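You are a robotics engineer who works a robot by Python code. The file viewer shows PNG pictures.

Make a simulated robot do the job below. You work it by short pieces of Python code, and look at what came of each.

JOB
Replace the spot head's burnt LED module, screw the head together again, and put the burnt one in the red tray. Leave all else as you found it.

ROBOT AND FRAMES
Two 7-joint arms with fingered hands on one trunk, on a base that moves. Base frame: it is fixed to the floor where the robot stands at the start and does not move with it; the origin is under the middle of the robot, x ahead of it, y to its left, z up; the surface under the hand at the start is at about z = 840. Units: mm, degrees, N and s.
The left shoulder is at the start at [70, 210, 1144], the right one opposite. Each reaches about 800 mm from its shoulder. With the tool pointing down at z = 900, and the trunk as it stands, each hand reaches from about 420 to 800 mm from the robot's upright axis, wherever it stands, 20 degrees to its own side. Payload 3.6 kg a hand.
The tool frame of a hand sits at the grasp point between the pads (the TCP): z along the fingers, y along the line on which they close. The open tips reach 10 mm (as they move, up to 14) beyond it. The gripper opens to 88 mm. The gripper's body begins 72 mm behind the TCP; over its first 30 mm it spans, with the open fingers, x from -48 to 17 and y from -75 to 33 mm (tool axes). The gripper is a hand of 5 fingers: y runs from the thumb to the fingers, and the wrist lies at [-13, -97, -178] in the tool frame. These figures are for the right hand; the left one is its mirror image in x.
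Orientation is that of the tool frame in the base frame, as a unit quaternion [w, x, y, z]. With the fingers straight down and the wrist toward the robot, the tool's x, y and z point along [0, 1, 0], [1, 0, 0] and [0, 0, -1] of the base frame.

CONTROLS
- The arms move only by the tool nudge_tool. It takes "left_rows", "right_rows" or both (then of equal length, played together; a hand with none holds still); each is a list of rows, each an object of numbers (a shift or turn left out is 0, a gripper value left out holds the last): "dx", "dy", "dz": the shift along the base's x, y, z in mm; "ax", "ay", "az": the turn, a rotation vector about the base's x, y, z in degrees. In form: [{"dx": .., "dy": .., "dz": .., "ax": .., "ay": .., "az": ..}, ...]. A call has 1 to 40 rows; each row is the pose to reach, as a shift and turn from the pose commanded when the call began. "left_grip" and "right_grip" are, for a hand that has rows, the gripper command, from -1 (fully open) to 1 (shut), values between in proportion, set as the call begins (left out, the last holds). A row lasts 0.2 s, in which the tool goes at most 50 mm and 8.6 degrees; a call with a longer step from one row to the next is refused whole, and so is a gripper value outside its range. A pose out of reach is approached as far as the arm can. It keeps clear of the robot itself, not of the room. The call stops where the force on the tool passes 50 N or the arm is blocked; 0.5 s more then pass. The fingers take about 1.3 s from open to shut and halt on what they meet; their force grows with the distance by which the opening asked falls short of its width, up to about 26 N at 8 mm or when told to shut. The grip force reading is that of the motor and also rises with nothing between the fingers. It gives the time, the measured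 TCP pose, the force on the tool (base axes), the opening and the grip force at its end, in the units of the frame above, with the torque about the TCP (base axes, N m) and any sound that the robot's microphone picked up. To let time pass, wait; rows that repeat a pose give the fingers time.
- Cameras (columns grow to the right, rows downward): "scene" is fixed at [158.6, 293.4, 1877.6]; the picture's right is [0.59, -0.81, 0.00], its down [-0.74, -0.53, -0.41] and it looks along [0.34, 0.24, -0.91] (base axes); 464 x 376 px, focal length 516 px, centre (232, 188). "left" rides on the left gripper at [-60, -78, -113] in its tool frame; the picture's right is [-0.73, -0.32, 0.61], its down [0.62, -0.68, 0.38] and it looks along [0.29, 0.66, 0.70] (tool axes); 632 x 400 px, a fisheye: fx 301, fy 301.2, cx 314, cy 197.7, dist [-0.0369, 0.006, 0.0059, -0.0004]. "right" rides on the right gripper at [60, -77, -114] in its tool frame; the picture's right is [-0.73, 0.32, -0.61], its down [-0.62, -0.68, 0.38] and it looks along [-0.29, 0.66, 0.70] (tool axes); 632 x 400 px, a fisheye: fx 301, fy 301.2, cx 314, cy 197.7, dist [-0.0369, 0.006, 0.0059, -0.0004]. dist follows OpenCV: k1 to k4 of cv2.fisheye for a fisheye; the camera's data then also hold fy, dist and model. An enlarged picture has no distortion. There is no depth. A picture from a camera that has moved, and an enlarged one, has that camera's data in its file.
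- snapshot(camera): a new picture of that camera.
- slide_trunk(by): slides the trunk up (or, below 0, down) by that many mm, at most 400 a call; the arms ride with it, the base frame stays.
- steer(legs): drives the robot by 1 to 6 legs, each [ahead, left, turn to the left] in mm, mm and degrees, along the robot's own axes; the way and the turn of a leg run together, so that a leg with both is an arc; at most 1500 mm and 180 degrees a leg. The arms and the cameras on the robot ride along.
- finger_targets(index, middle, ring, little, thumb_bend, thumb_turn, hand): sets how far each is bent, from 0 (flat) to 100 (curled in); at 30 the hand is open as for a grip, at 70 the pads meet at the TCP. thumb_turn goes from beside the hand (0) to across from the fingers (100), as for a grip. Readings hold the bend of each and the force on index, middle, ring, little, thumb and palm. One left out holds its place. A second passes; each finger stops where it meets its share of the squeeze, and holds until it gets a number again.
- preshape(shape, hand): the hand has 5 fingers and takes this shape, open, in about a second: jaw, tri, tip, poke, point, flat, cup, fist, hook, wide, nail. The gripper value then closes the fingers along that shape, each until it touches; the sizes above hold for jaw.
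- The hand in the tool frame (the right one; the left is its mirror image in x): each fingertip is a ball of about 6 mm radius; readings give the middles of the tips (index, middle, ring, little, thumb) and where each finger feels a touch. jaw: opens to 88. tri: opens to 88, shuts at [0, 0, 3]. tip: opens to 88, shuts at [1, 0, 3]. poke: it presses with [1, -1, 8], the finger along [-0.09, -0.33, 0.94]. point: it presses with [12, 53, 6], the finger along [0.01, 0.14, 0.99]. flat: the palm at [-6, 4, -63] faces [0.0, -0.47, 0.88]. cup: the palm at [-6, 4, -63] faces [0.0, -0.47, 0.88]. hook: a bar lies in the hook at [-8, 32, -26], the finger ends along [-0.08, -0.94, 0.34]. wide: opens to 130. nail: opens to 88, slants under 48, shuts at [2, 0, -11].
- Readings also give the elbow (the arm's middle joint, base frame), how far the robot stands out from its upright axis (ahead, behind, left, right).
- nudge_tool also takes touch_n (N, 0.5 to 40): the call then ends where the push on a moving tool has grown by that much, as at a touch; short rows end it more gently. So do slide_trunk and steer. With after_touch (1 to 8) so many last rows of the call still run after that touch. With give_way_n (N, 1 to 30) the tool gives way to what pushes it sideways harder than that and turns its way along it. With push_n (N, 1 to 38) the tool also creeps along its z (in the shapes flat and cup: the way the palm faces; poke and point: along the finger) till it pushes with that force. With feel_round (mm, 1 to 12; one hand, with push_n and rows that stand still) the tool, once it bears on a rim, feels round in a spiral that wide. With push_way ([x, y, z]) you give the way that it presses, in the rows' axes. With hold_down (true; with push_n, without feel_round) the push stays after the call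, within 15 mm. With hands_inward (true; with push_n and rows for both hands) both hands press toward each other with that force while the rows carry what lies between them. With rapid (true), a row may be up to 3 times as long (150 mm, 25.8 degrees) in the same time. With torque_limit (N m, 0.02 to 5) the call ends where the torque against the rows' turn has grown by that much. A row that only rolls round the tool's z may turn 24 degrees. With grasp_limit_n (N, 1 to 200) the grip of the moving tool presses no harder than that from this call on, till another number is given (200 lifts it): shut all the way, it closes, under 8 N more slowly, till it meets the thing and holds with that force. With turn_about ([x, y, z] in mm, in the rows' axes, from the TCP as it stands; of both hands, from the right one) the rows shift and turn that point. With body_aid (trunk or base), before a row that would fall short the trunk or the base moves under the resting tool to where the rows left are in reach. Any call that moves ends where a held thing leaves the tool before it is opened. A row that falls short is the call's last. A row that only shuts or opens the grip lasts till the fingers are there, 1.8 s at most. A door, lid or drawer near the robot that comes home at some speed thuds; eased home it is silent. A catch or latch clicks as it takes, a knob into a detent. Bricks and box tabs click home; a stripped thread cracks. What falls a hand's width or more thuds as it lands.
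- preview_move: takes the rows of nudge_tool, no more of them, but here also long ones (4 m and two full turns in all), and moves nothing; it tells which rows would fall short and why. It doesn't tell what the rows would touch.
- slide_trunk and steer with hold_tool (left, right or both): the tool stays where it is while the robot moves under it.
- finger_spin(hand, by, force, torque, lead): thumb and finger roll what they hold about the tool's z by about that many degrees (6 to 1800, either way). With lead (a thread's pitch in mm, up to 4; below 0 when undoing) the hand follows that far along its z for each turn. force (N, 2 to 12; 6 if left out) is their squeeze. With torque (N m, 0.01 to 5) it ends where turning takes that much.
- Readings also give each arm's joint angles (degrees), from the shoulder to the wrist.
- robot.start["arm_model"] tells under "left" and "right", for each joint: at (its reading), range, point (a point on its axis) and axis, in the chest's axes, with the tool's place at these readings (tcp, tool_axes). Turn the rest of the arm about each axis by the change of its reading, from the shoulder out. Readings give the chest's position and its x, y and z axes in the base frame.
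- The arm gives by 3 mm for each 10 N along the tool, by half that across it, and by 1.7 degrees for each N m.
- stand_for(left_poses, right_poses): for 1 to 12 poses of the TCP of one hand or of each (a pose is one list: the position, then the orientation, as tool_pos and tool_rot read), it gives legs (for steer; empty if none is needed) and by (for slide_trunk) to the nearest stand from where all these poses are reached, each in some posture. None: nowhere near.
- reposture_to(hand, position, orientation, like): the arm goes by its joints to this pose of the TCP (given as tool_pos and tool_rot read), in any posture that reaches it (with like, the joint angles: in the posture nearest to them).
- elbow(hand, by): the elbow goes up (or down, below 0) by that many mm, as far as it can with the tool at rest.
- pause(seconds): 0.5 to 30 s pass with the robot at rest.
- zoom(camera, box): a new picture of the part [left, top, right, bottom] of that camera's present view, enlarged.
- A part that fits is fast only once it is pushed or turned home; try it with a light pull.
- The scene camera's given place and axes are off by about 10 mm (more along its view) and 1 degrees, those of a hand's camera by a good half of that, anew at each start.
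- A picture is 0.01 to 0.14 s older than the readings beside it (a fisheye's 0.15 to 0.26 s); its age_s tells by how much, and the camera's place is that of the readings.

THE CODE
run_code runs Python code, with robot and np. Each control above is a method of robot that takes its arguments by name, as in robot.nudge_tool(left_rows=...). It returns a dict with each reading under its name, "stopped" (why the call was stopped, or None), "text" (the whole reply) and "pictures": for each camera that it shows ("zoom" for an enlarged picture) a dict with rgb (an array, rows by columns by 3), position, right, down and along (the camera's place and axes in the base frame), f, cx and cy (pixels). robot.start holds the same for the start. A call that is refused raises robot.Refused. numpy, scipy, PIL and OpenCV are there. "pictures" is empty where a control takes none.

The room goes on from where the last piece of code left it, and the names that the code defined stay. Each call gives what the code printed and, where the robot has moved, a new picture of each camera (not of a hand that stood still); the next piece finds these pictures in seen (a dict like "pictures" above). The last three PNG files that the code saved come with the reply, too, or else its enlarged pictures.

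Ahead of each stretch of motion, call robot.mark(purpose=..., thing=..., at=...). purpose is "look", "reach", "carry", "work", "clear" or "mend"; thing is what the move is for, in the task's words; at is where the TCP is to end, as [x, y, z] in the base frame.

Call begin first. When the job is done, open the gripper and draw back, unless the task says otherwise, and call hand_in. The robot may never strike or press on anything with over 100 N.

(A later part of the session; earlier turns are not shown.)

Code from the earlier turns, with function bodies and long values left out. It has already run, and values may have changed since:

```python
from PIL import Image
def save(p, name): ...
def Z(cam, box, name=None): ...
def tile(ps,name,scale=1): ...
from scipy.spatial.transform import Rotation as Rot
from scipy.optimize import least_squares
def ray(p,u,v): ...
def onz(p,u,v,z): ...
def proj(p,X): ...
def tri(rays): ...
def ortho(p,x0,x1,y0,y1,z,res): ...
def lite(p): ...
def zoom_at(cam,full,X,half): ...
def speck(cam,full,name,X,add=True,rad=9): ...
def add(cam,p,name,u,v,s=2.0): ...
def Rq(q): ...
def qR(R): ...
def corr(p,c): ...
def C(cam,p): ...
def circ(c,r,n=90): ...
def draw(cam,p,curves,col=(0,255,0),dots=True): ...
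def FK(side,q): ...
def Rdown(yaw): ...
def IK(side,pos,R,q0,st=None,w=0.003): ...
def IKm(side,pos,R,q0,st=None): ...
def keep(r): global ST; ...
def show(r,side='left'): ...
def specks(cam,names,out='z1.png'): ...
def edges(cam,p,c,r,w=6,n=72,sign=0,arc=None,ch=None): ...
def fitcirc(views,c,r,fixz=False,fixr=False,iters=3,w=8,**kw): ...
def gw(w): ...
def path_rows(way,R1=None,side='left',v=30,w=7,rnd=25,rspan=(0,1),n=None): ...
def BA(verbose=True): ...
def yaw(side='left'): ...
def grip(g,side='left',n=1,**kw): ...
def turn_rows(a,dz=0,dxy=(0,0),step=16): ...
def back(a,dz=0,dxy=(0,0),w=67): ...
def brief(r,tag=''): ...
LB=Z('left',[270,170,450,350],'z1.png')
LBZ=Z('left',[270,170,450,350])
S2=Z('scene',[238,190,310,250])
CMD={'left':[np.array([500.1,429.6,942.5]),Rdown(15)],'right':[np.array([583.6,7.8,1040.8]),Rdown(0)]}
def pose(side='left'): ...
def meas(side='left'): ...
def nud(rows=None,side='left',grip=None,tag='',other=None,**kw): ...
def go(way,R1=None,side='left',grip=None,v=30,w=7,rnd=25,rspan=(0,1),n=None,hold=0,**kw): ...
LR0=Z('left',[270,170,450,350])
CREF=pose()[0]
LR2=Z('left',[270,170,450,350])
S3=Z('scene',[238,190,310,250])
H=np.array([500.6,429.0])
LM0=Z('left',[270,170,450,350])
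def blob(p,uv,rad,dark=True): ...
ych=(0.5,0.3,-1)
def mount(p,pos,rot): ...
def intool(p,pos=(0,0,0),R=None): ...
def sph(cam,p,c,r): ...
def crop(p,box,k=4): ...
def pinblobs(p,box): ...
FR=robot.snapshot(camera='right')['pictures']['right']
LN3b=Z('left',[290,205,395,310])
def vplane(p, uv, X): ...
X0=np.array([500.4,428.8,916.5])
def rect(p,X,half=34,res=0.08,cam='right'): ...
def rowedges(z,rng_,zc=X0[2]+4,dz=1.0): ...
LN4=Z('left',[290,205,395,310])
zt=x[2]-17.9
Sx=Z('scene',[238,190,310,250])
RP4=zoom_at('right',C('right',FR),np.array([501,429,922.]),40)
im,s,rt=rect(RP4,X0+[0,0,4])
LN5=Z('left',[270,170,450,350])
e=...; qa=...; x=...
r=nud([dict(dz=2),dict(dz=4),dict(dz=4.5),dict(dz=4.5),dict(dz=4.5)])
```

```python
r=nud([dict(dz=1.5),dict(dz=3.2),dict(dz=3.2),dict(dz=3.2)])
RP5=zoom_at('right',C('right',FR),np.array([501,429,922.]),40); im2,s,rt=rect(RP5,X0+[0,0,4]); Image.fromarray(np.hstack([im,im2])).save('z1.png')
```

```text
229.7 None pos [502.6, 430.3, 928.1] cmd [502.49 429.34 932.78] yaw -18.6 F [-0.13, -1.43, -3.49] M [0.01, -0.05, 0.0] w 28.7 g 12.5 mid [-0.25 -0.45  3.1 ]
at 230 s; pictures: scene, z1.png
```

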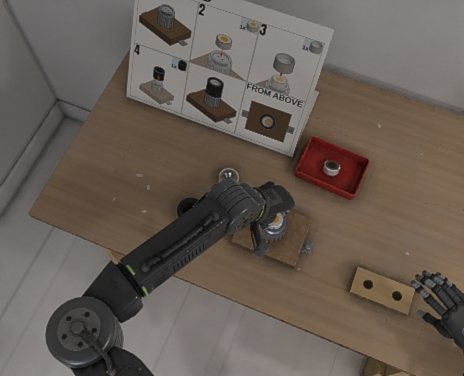

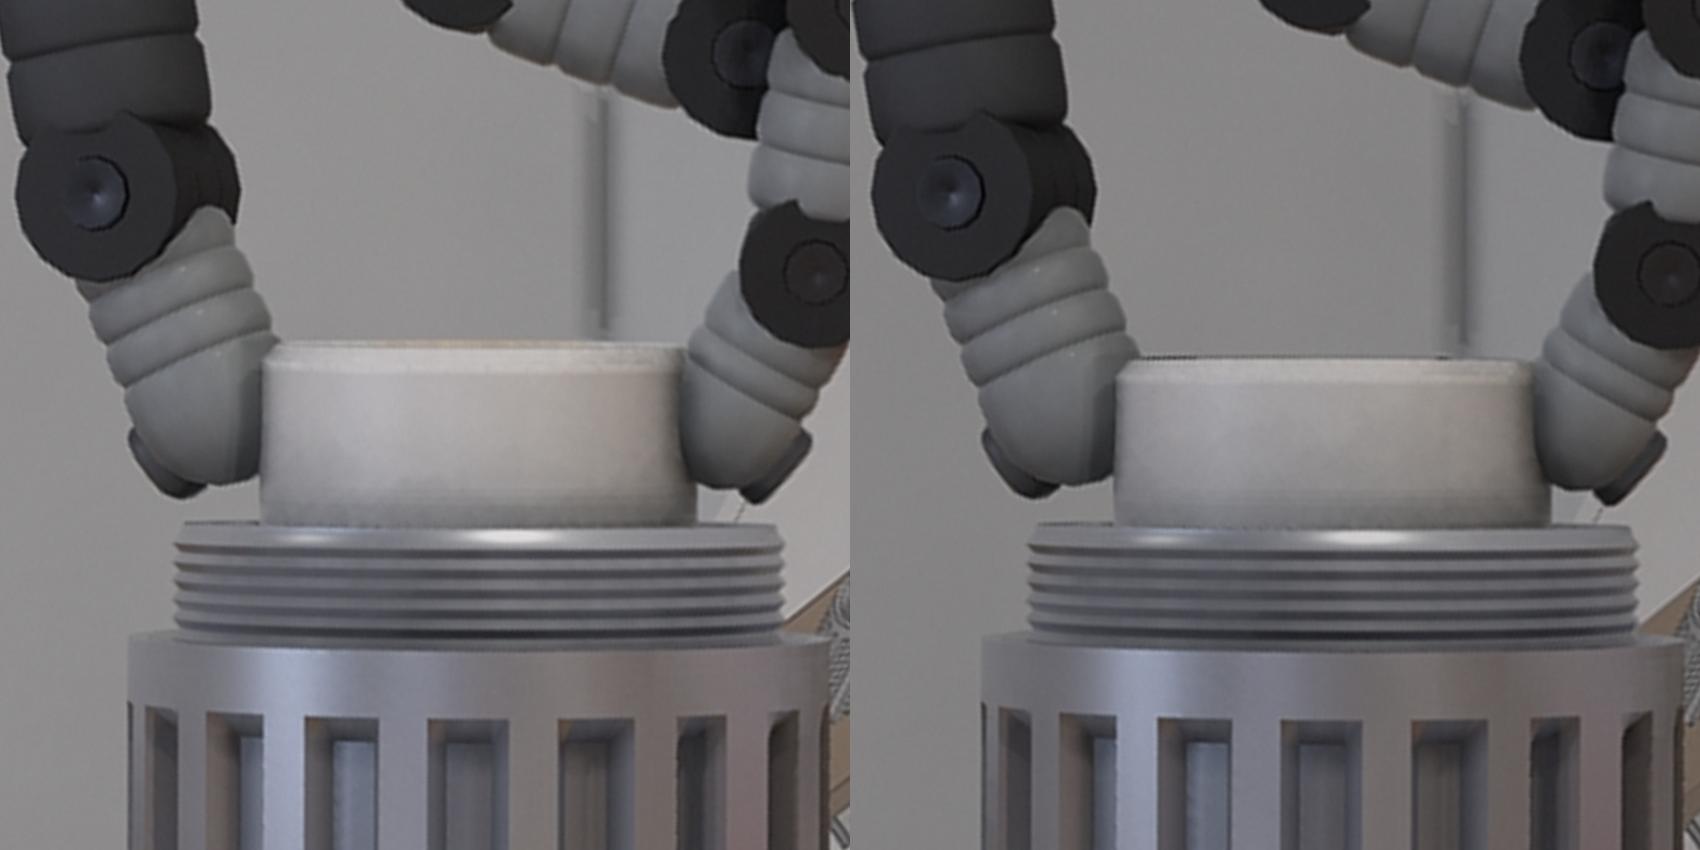

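```python
robot.mark(purpose='clear',thing="new LED module",at=[502.5,429.3,960])
r=nud([dict(dz=0)],grip=gw(53))
robot.mark(purpose='reach',thing="spot head's reflector",at=[544.7,572,855.5])
r=go([[502.5,429.3,962],[530,520,958],[*CREF[:2],905],[*CREF[:2],855.5]],Rdown(15),v=34,rnd=20,rspan=(0.1,0.75),hold=1)
p=Z('left',[270,170,450,350]); tile([LR2,p],'z1.png',1.2)
S6=Z('scene',[238,190,310,250]); tile([S3,S6],'z2.png',1.8)
print(fitcirc([('scene',S6)],[500.5,428.9,930],9,fixz=True,w=8,ch=ych,sign=-1))
```

```text
231.5 None pos [502.5, 429.5, 931.7] cmd [502.49 429.38 932.51] yaw -18.6 F [0.1, -0.18, -1.08] M [-0.01, -0.01, -0.03] w 53.8 g 0.2 mid [ 0.45 -0.4   3.35]
 234.3 None pos [544.9, 571.8, 854.6] cmd [544.79 571.95 855.27] yaw 15.0 F [0.0, -0.1, 0.5] M [0.02, -0.02, 0.02] w 53.8 g 0.0 mid [ 0.45 -0.4   3.35]
(array([500.41, 428.9 , 930.  ,   8.93]), np.float64(0.028825801410685692))
at 234 s; pictures: scene, left, z1.png, z2.png
```

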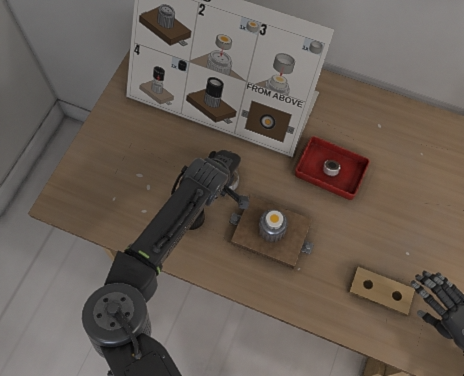

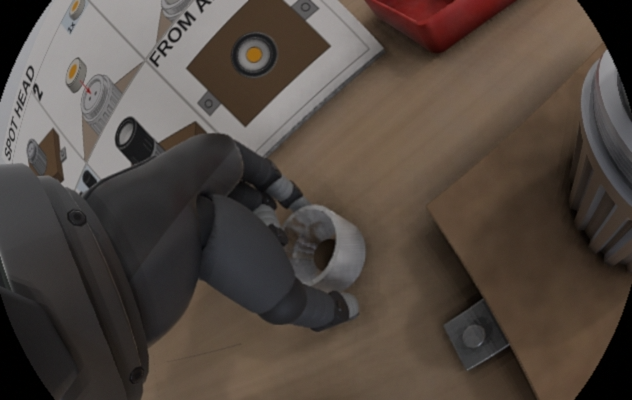

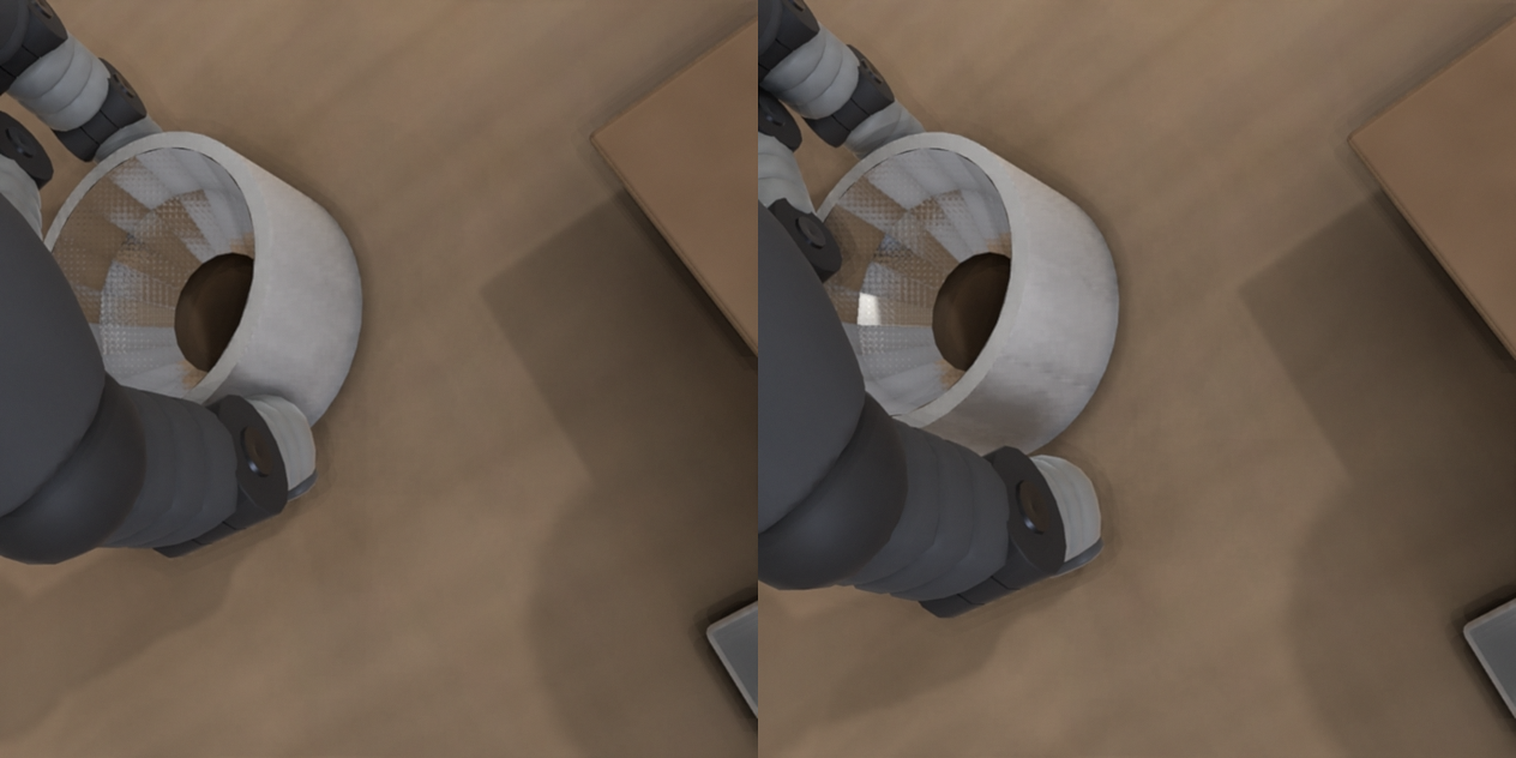

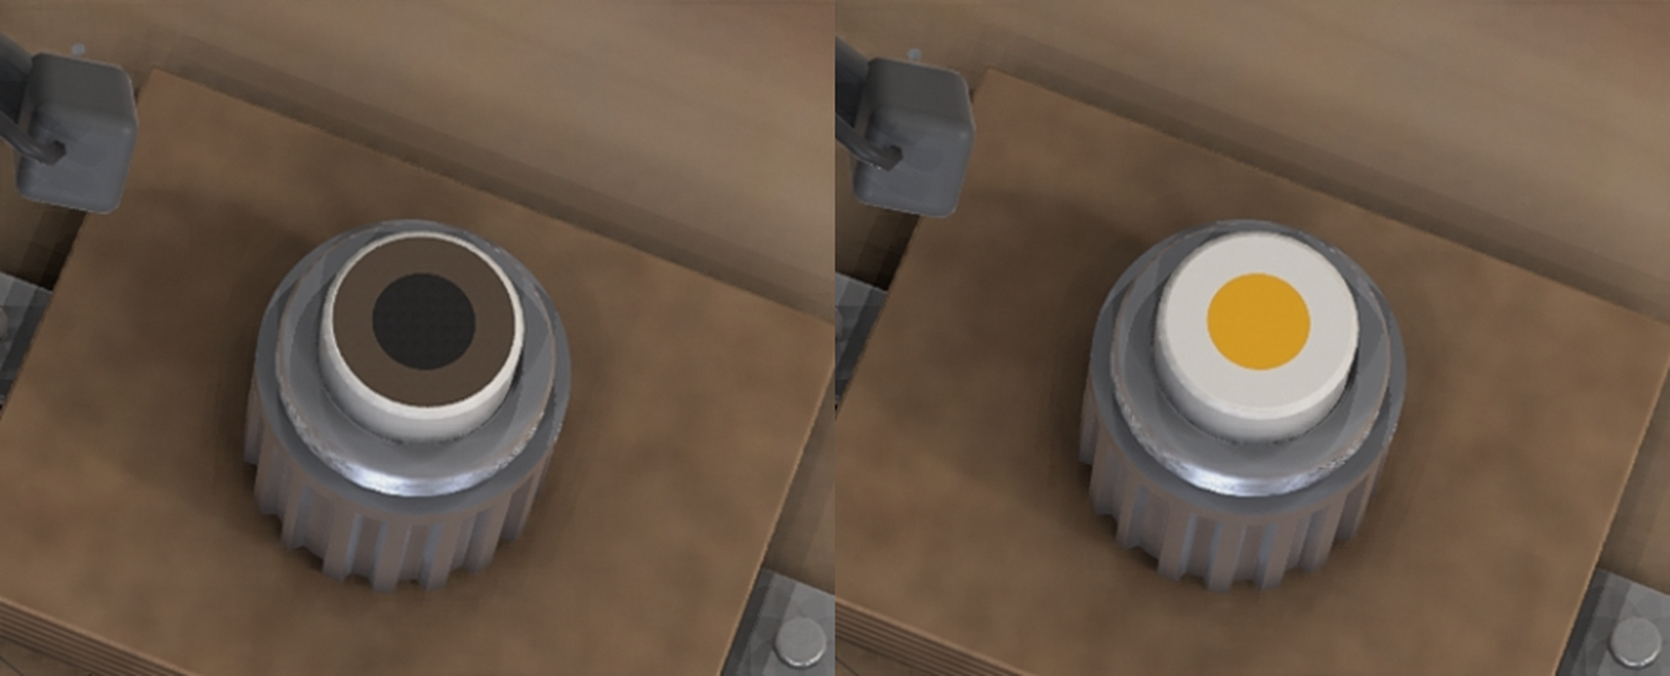

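```python
r=nud([dict(dx=0)],grip=1,grasp_limit_n=6)
robot.mark(purpose='carry',thing="spot head's reflector onto the new module",at=[500.5,429.3,941])
r=go([[*CREF[:2],920],[531,525,975],[500.5,429.3,975],[500.5,429.3,949]],Rdown(15),v=32,rnd=20,hold=1)
RP6=zoom_at('right',C('right',FR),np.array([501,429,935.]),42); im,s,rt=rect(RP6,X0+[0,0,14]); Image.fromarray(im).save('z1.png')
LR3=Z('left',[270,170,450,350]); tile([LR0,LR3],'z2.png',1.2)
```

```text
235.5 None pos [544.8, 572.0, 854.5] cmd [544.79 571.96 855.08] yaw 15.0 F [0.07, 0.0, 0.04] M [0.02, -0.01, 0.01] w 38.2 g 5.9 mid [ 0.   -0.75  2.6 ]
 238.6 None pos [499.3, 430.1, 947.7] cmd [500.2  429.5  948.67] yaw 15.3 F [-0.9, -0.8, -0.1] M [-0.07, -0.04, 0.01] w 37.2 g 6.0 mid [-0.1  -0.7   3.05]
at 239 s; pictures: scene, left, z1.png, z2.png
```

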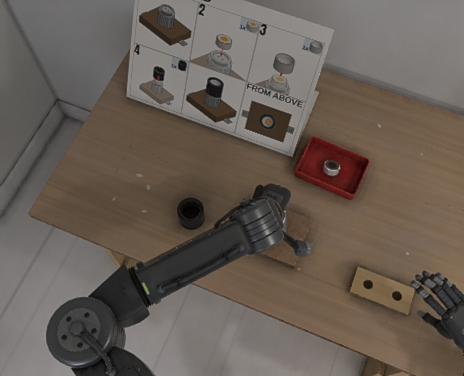

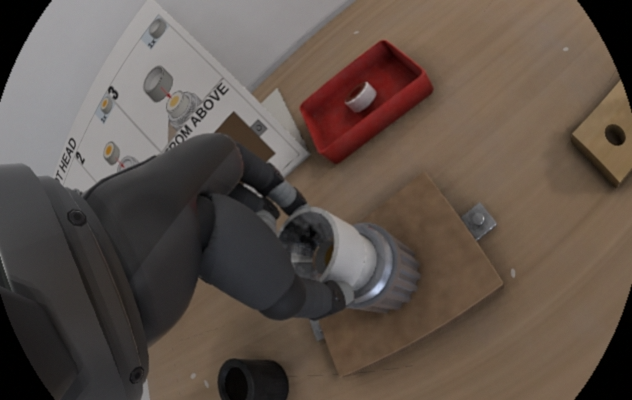

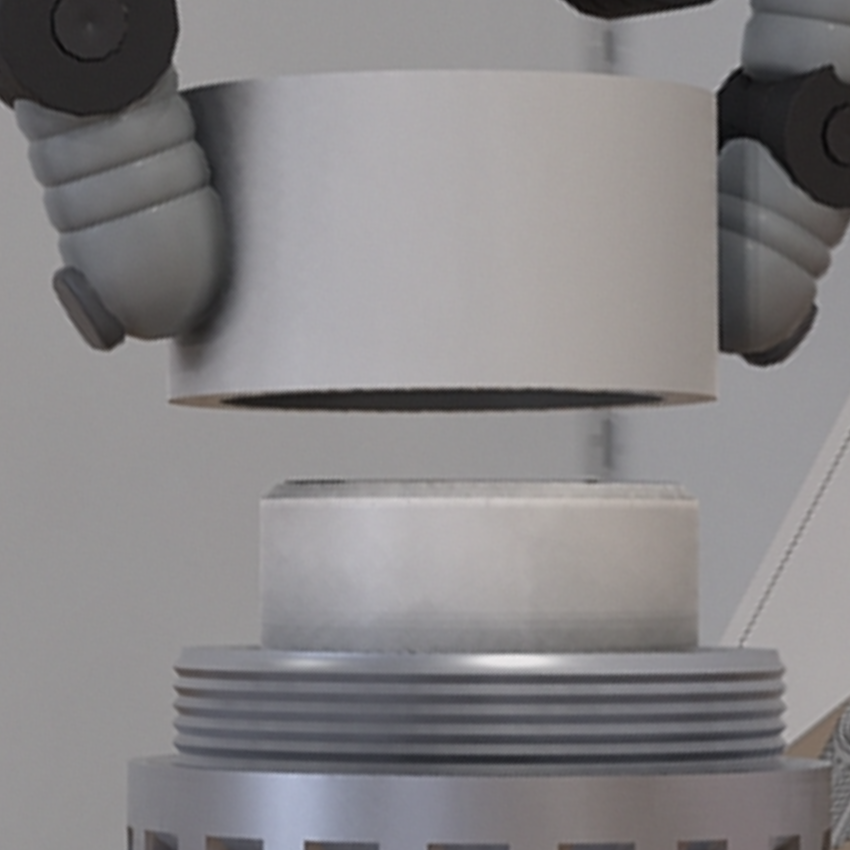

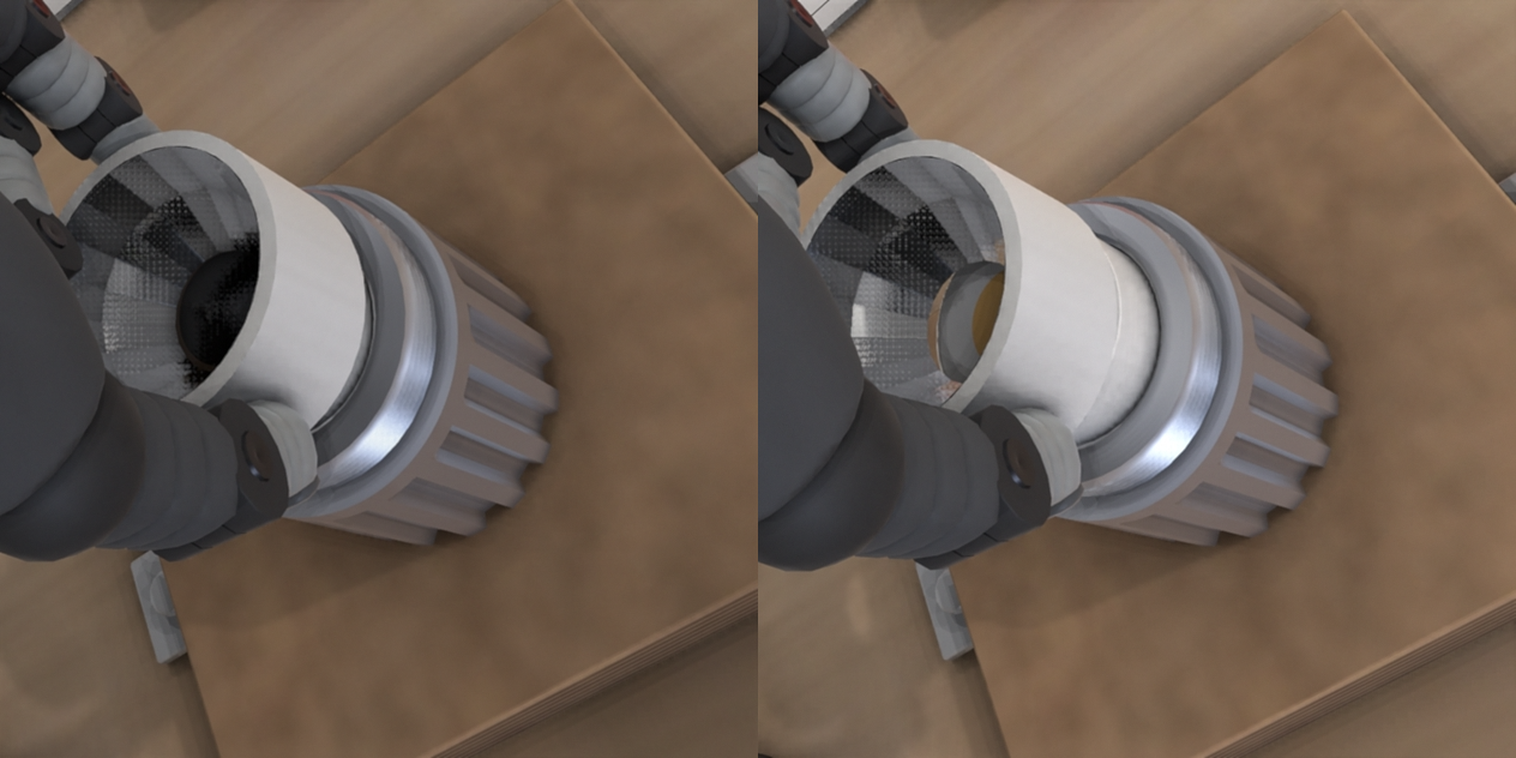

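```python
def rel(pp,dz,r1,z0,arc1=(-100,120),c0=(0,0),sign1=-1,w1=12):
    qa=intool(pp); x,e=fitcirc([('left',qa)],[*c0,z0],r1,w=w1,fixr=True,sign=sign1,arc=arc1)
    sh,e2=fitcirc([('left',qa)],[x[0]+1,x[1],x[2]-dz],28.25,w=16,sign=-1,fixz=True,arc=(170,330))
    print('part',x,round(e,3),'body',sh,round(e2,3),'offset',(sh-x)[:2])
    return draw('left',qa,[circ(x[:3],x[3]),circ(sh[:3],sh[3])]),x,sh
d1,x,sh=rel(LR3,53.8,22,10,arc1=(-60,60),c0=(-1,0))
print(Rot.from_euler('z',15,degrees=True).apply([*(sh-x)[:2],0]))
d0,x0_,sh0=rel(LR0,44.2,22,10,arc1=(-60,60),c0=(0.5,0))
tile([d0,d1],'z1.png',1.3)
```

```text
part [ 0.2   2.91  9.72 22.  ] 0.03 body [  3.02   6.5  -44.08  29.95] 0.2 offset [2.82 3.6 ]
[1.79 4.2  0.  ]
part [-1.79 -0.37 11.69 22.  ] 0.026 body [  0.33   0.43 -32.51  27.85] 0.022 offset [2.12 0.8 ]
at 239 s; pictures: z1.png
```

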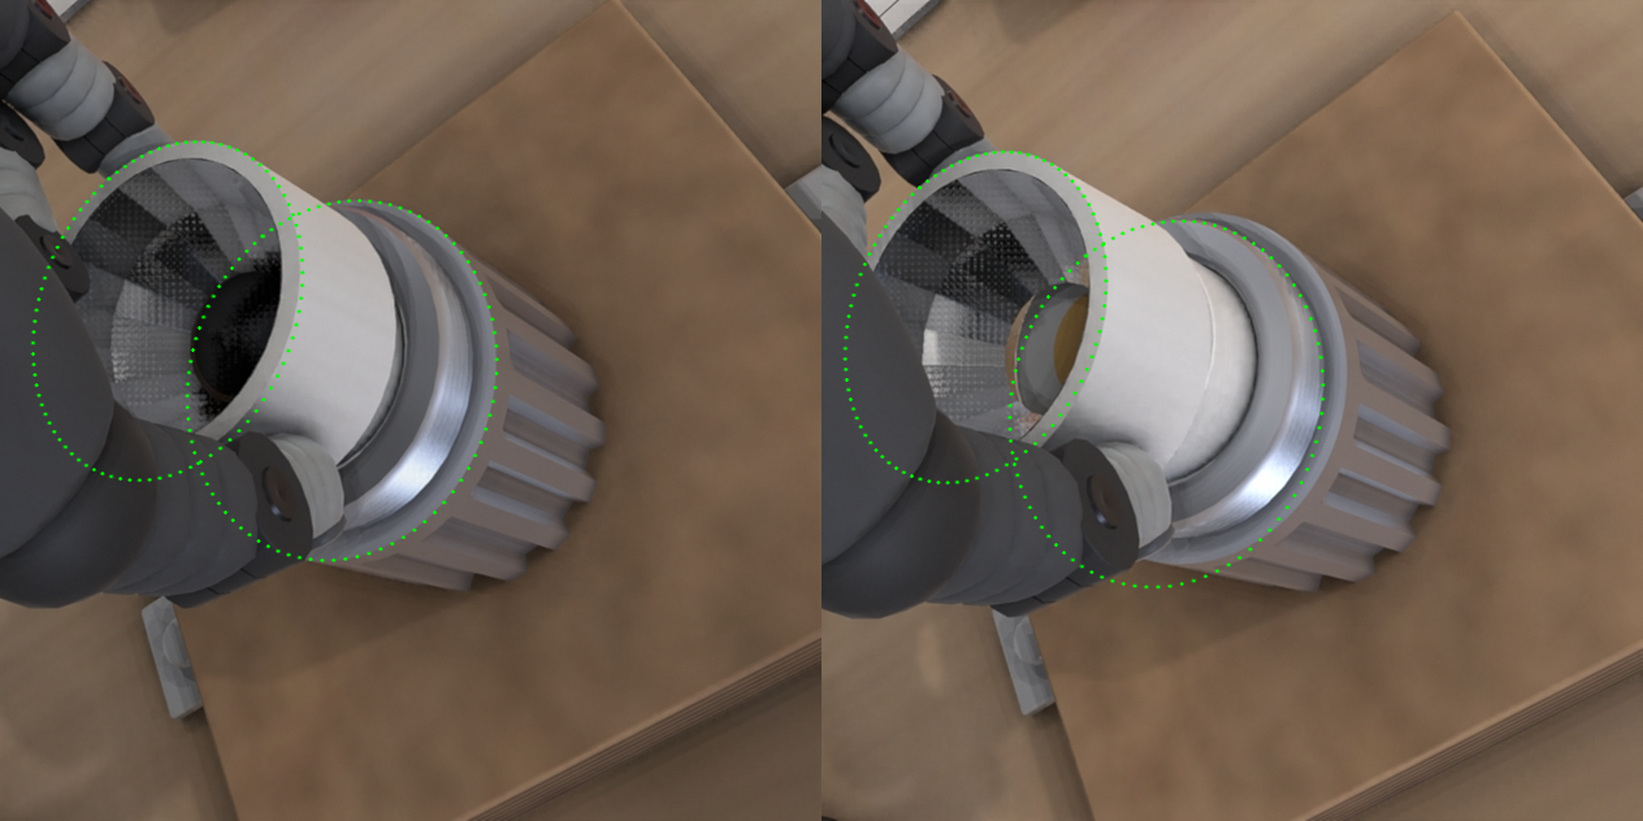

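```python
def joint(qa,specs,x0,w0=10):
    # specs: (centre(x)->xyz, r, arc, sign)
    x=np.array(x0,float); q=C('left',qa); o=q['position']
    for w in (w0,5,3):
        D=[]
        for cf,r_,arc,sg in specs:
            e=edges('left',qa,cf(x),r_,w=w,arc=arc,sign=sg,n=50); D.append(np.array([ray(q,u,v)[1] for u,v in e]).reshape(-1,3))
        def f(x):
            res=[]
            for (cf,r_,arc,sg),d in zip(specs,D):
                c=cf(x); X=o+d*((c[2]-o[2])/d[:,2])[:,None]; res+=list(np.hypot(X[:,0]-c[0],X[:,1]-c[1])-r_)
            return np.array(res)
        s=least_squares(f,x,loss='cauchy',f_scale=0.15); x=s.x
    print(x,'med',np.median(np.abs(s.fun)).round(3),[len(d) for d in D])
    return x,draw('left',qa,[circ(cf(x),r_) for cf,r_,arc,sg in specs])
def refl_specs(gap):  # gap: reflector bottom above collar top
    return [(lambda x:np.array([x[0],x[1],x[2]]),21.95,(-50,70),-1),(lambda x:np.array([x[0],x[1],x[2]]),19.4,(150,330),1),
    (lambda x:np.array([x[0],x[1],x[2]-24.8]),21.95,(215,310),0),
    (lambda x:np.array([x[3],x[4],x[2]-24.8-gap]),18.75,(215,290),1),(lambda x:np.array([x[3],x[4],x[2]-24.8-gap-9.1]),28.1,(190,340),-1)]
x,d1=joint(intool(LR3),refl_specs(19.9),[-2.5,0.3,11.5,0.5,-0.5]); off=Rot.from_euler('z',15,degrees=True).apply([x[3]-x[0],x[4]-x[1],0]); print('offset base',off,off@rt)
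x,d0=joint(intool(LR0),refl_specs(10.3)[:3]+refl_specs(10.3)[4:],[-1,0,11,-0.5,0]); print(Rot.from_euler('z',15,degrees=True).apply([x[3]-x[0],x[4]-x[1],0]))
tile([d0,d1],'z1.png',1.3)
```

```text
[-2.54  1.46 12.73  0.5  -0.08] med 0.09 [33, 41, 41, 48, 48]
offset base [ 3.34 -0.7   0.  ] 3.4072716247743284
[1.04 1.07 8.8  1.87 1.28] med 0.078 [29, 44, 47, 48]
[0.75 0.41 0.  ]
at 239 s; pictures: z1.png
```

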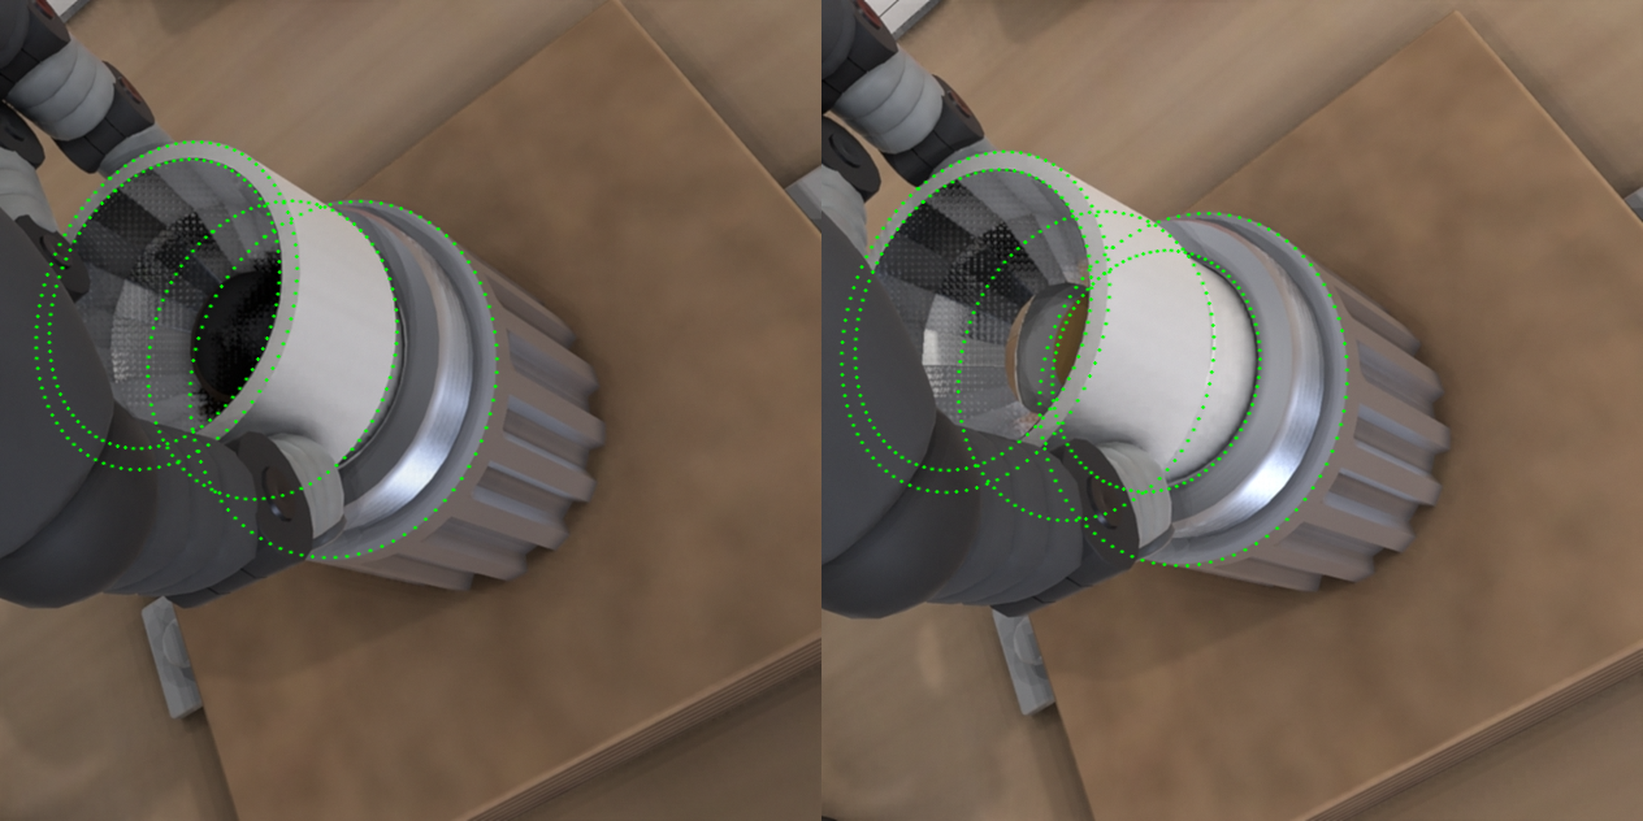

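```python
rows=[dict(dx=2.0,dy=-0.9,dz=-1.5)]+[dict(dx=2.8,dy=-1.2,dz=-z) for z in (3,4.5,6,7.5,9,10.5,12,13)]
r=nud(rows,touch_n=3)
RP7=zoom_at('right',C('right',FR),np.array([501,429,935.]),42); im,s,rt=rect(RP7,X0+[0,0,14]); Image.fromarray(im).save('z1.png')
LR4=Z('left',[270,170,450,350]); tile([LR0,LR4],'z2.png',1.2)
```

```text
240.9 stopped in row 9 (left hand): the force on the tool changed by as much as was asked; the commanded pose now lies on the row's line, as far along as the tool got pos [503.7, 428.3, 939.3] cmd [503.17 428.3  939.15] yaw 15.1 F [0.2, -0.1, 0.5] M [-0.02, 0.0, 0.0] w 37.1 g 5.6 mid [-0.1  -0.7   3.05]
  >> stopped in row 9 (left hand): the force on the tool changed by as much as was asked; the commanded pose now lies on the row's line, as far along as the tool got
at 241 s; pictures: scene, left, z1.png, z2.png
```

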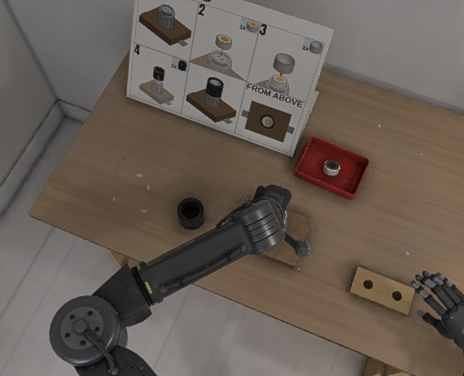

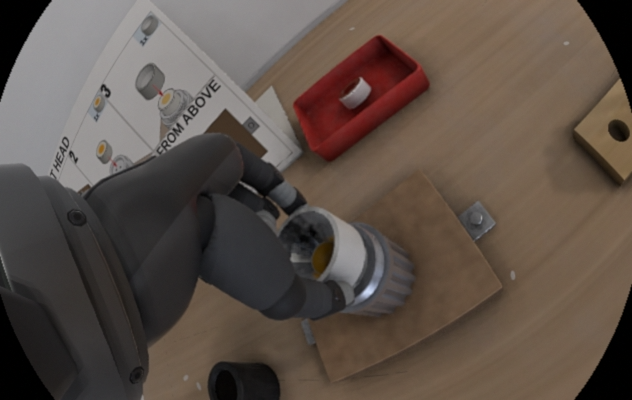

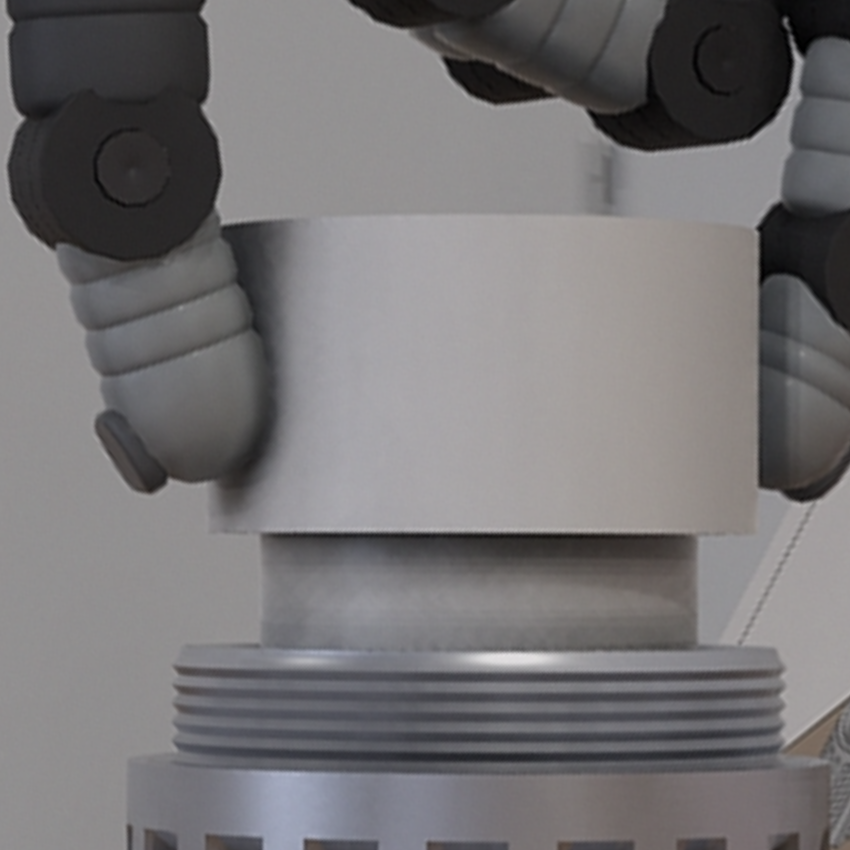

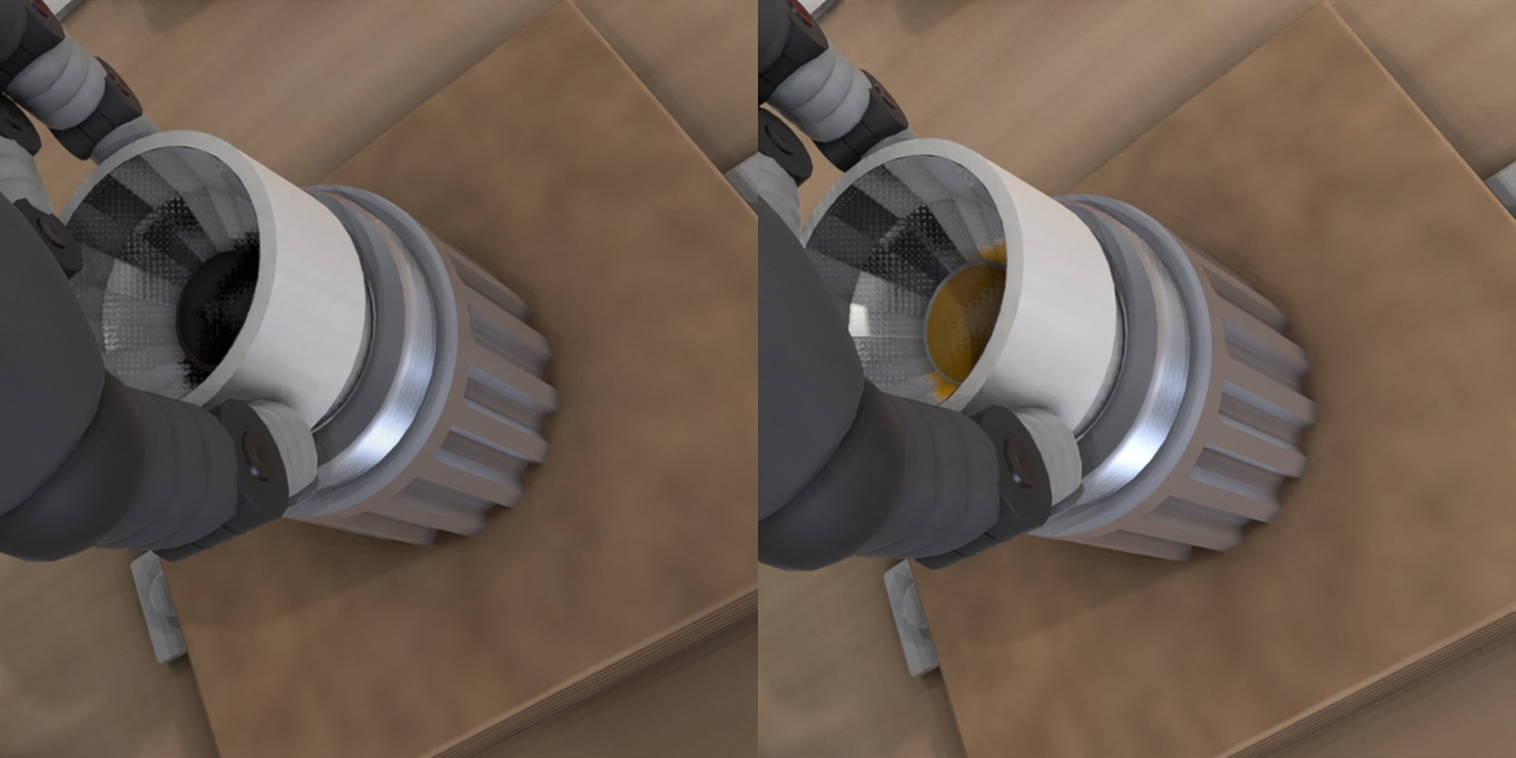

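```python
robot.mark(purpose='clear',thing="spot head's reflector",at=[503,428.3,980])
r=nud([dict(dz=0)],grip=gw(66))
robot.mark(purpose='reach',thing="spot head's black bezel",at=[432.3,588,874])
p0=pose()[0]
r=go([[p0[0],p0[1],982],[462,520,975],[432.3,588,930],[432.3,588,874.3]],Rdown(32),v=34,rnd=20,rspan=(0.15,0.75),hold=1)
p=Z('left',[270,170,450,350]); tile([LBZ,p],'z1.png',1.2)
S7=Z('scene',[238,190,310,250]); tile([S2,S7],'z2.png',1.8)
print(fitcirc([('scene',S7)],[*H,949],22,fixz=True,w=8,sign=-1))
RP8=zoom_at('right',C('right',FR),np.array([501,429,935.]),42); im,s,rt=rect(RP8,X0+[0,0,14]); Image.fromarray(im).save('z3.png')
```

```text
242.7 None pos [503.7, 428.4, 939.0] cmd [503.3  428.33 939.11] yaw 15.1 F [0.19, -0.06, 0.48] M [0.0, 0.0, -0.01] w 68.8 g 0.0 mid [0.1 0.2 3. ]
 245.7 None pos [432.6, 588.4, 873.1] cmd [432.38 588.1  874.  ] yaw 31.8 F [-0.5, 0.1, 0.0] M [-0.01, 0.02, 0.03] w 68.8 g 0.0 mid [0.1 0.2 3. ]
(array([501.02, 429.3 , 949.  ,  22.03]), np.float64(0.05116149343258769))
at 246 s; pictures: scene, left, z1.png, z2.png, z3.png
```

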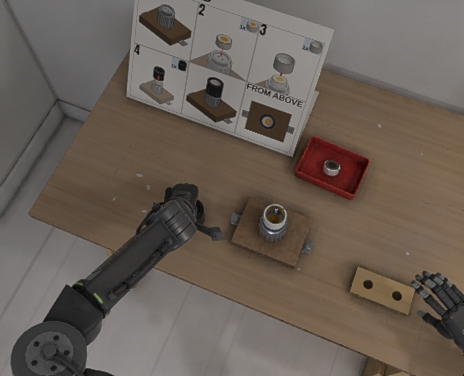

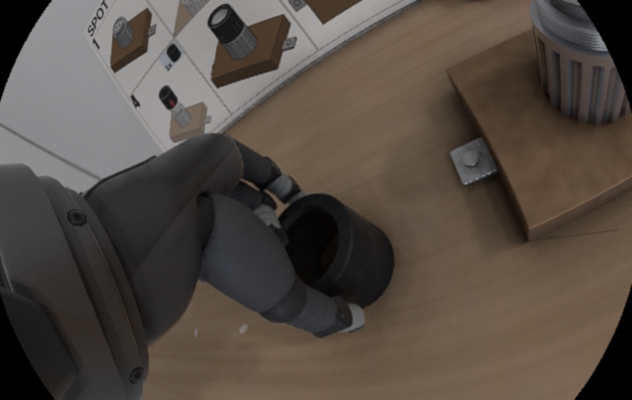

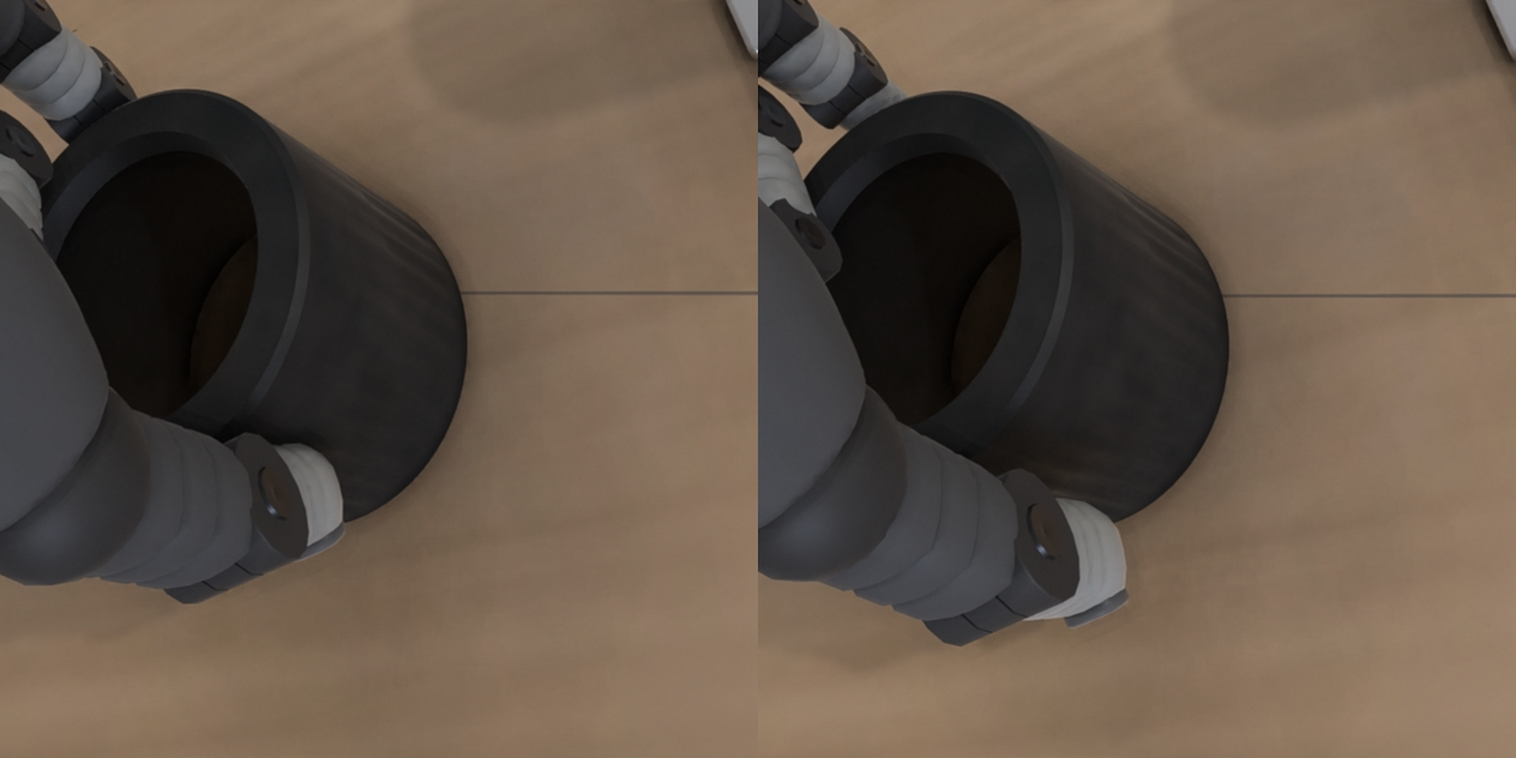

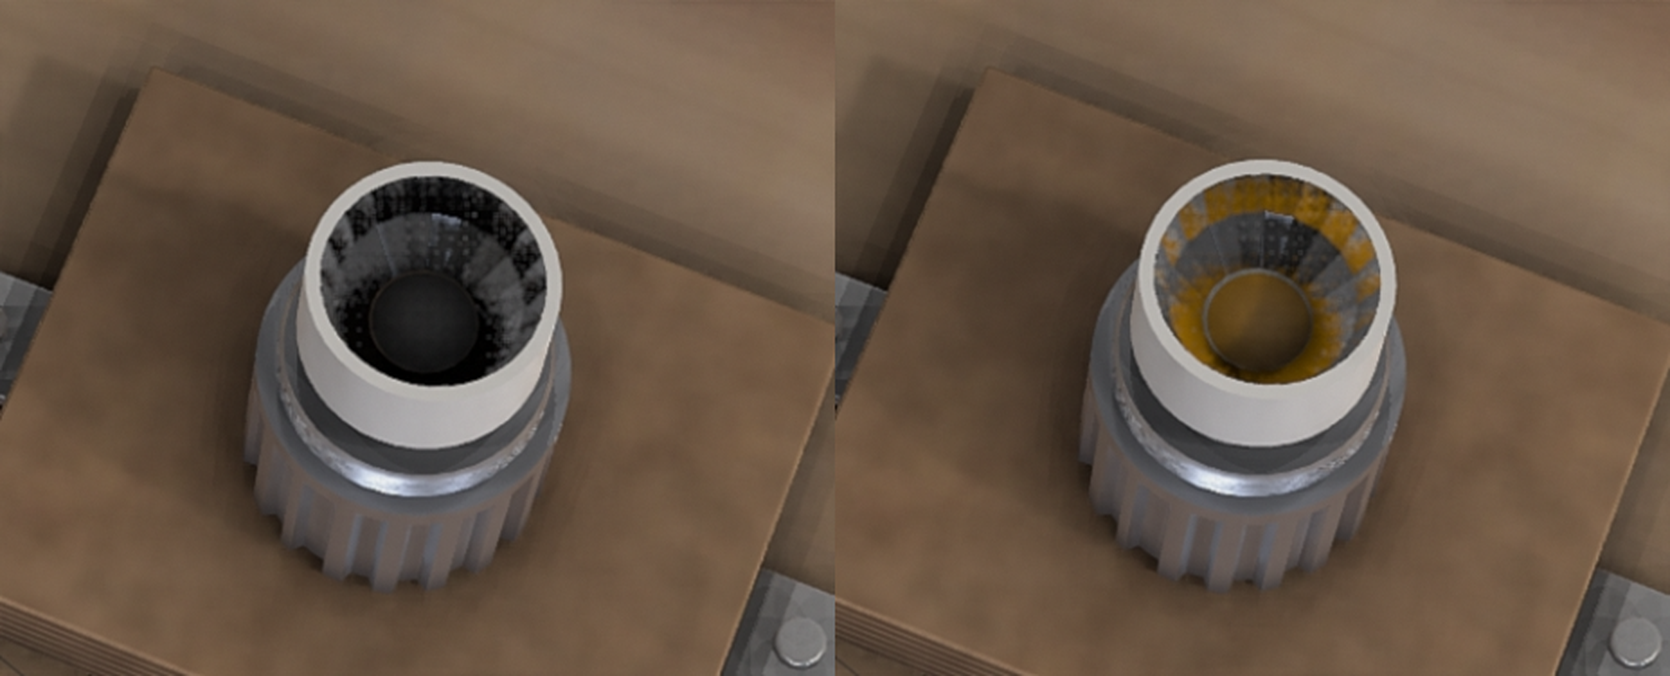

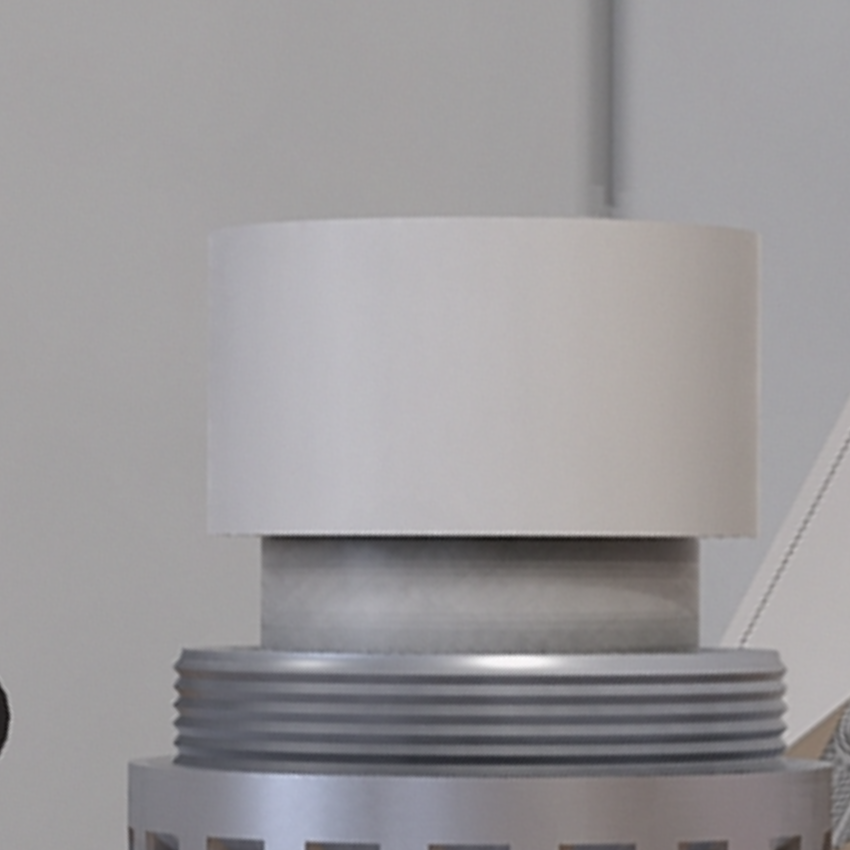

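```python
r=nud([dict(dx=0)],grip=1,grasp_limit_n=8)
robot.mark(purpose='carry',thing="spot head's black bezel onto the head",at=[502,429.6,947])
rows=path_rows([[432.4,588,950],[455,535,1010],[502,429.6,1010],[502,429.6,990]],Rdown(32),v=32,rnd=22); rows+=[rows[-1]]
print(robot.preview_move(left_rows=rows)['text'])
r=nud(rows)
RP9=zoom_at('right',C('right',FR),np.array([501,429,955.]),52); im,s,rt=rect(RP9,X0+[0,0,38],half=52,res=0.12); Image.fromarray(im).save('z1.png')
LB2=Z('left',[270,170,450,350]); tile([LB,LB2],'z2.png',1.2)
```

```text
247.5 None pos [432.8, 588.5, 873.2] cmd [432.48 588.2  873.8 ] yaw 31.8 F [-0.13, -0.08, 0.13] M [0.02, 0.02, 0.03] w 51.1 g 7.6 mid [ 0.45 -0.55  3.9 ]
every row is in reach
left fingertips at the last pose, as now bent (base frame): [[527.0, 445.0, 986.0], [495.0, 435.0, 1035.0], [486.0, 444.0, 1040.0], [480.0, 451.0, 1045.0], [475.0, 412.0, 987.0]]
 250.9 None pos [502.5, 429.5, 989.6] cmd [502.12 429.58 989.9 ] yaw 32.1 F [0.7, 0.1, -0.3] M [0.02, 0.0, -0.03] w 50.6 g 8.4 mid [ 0.45 -0.55  3.9 ]
at 251 s; pictures: scene, left, z1.png, z2.png
```

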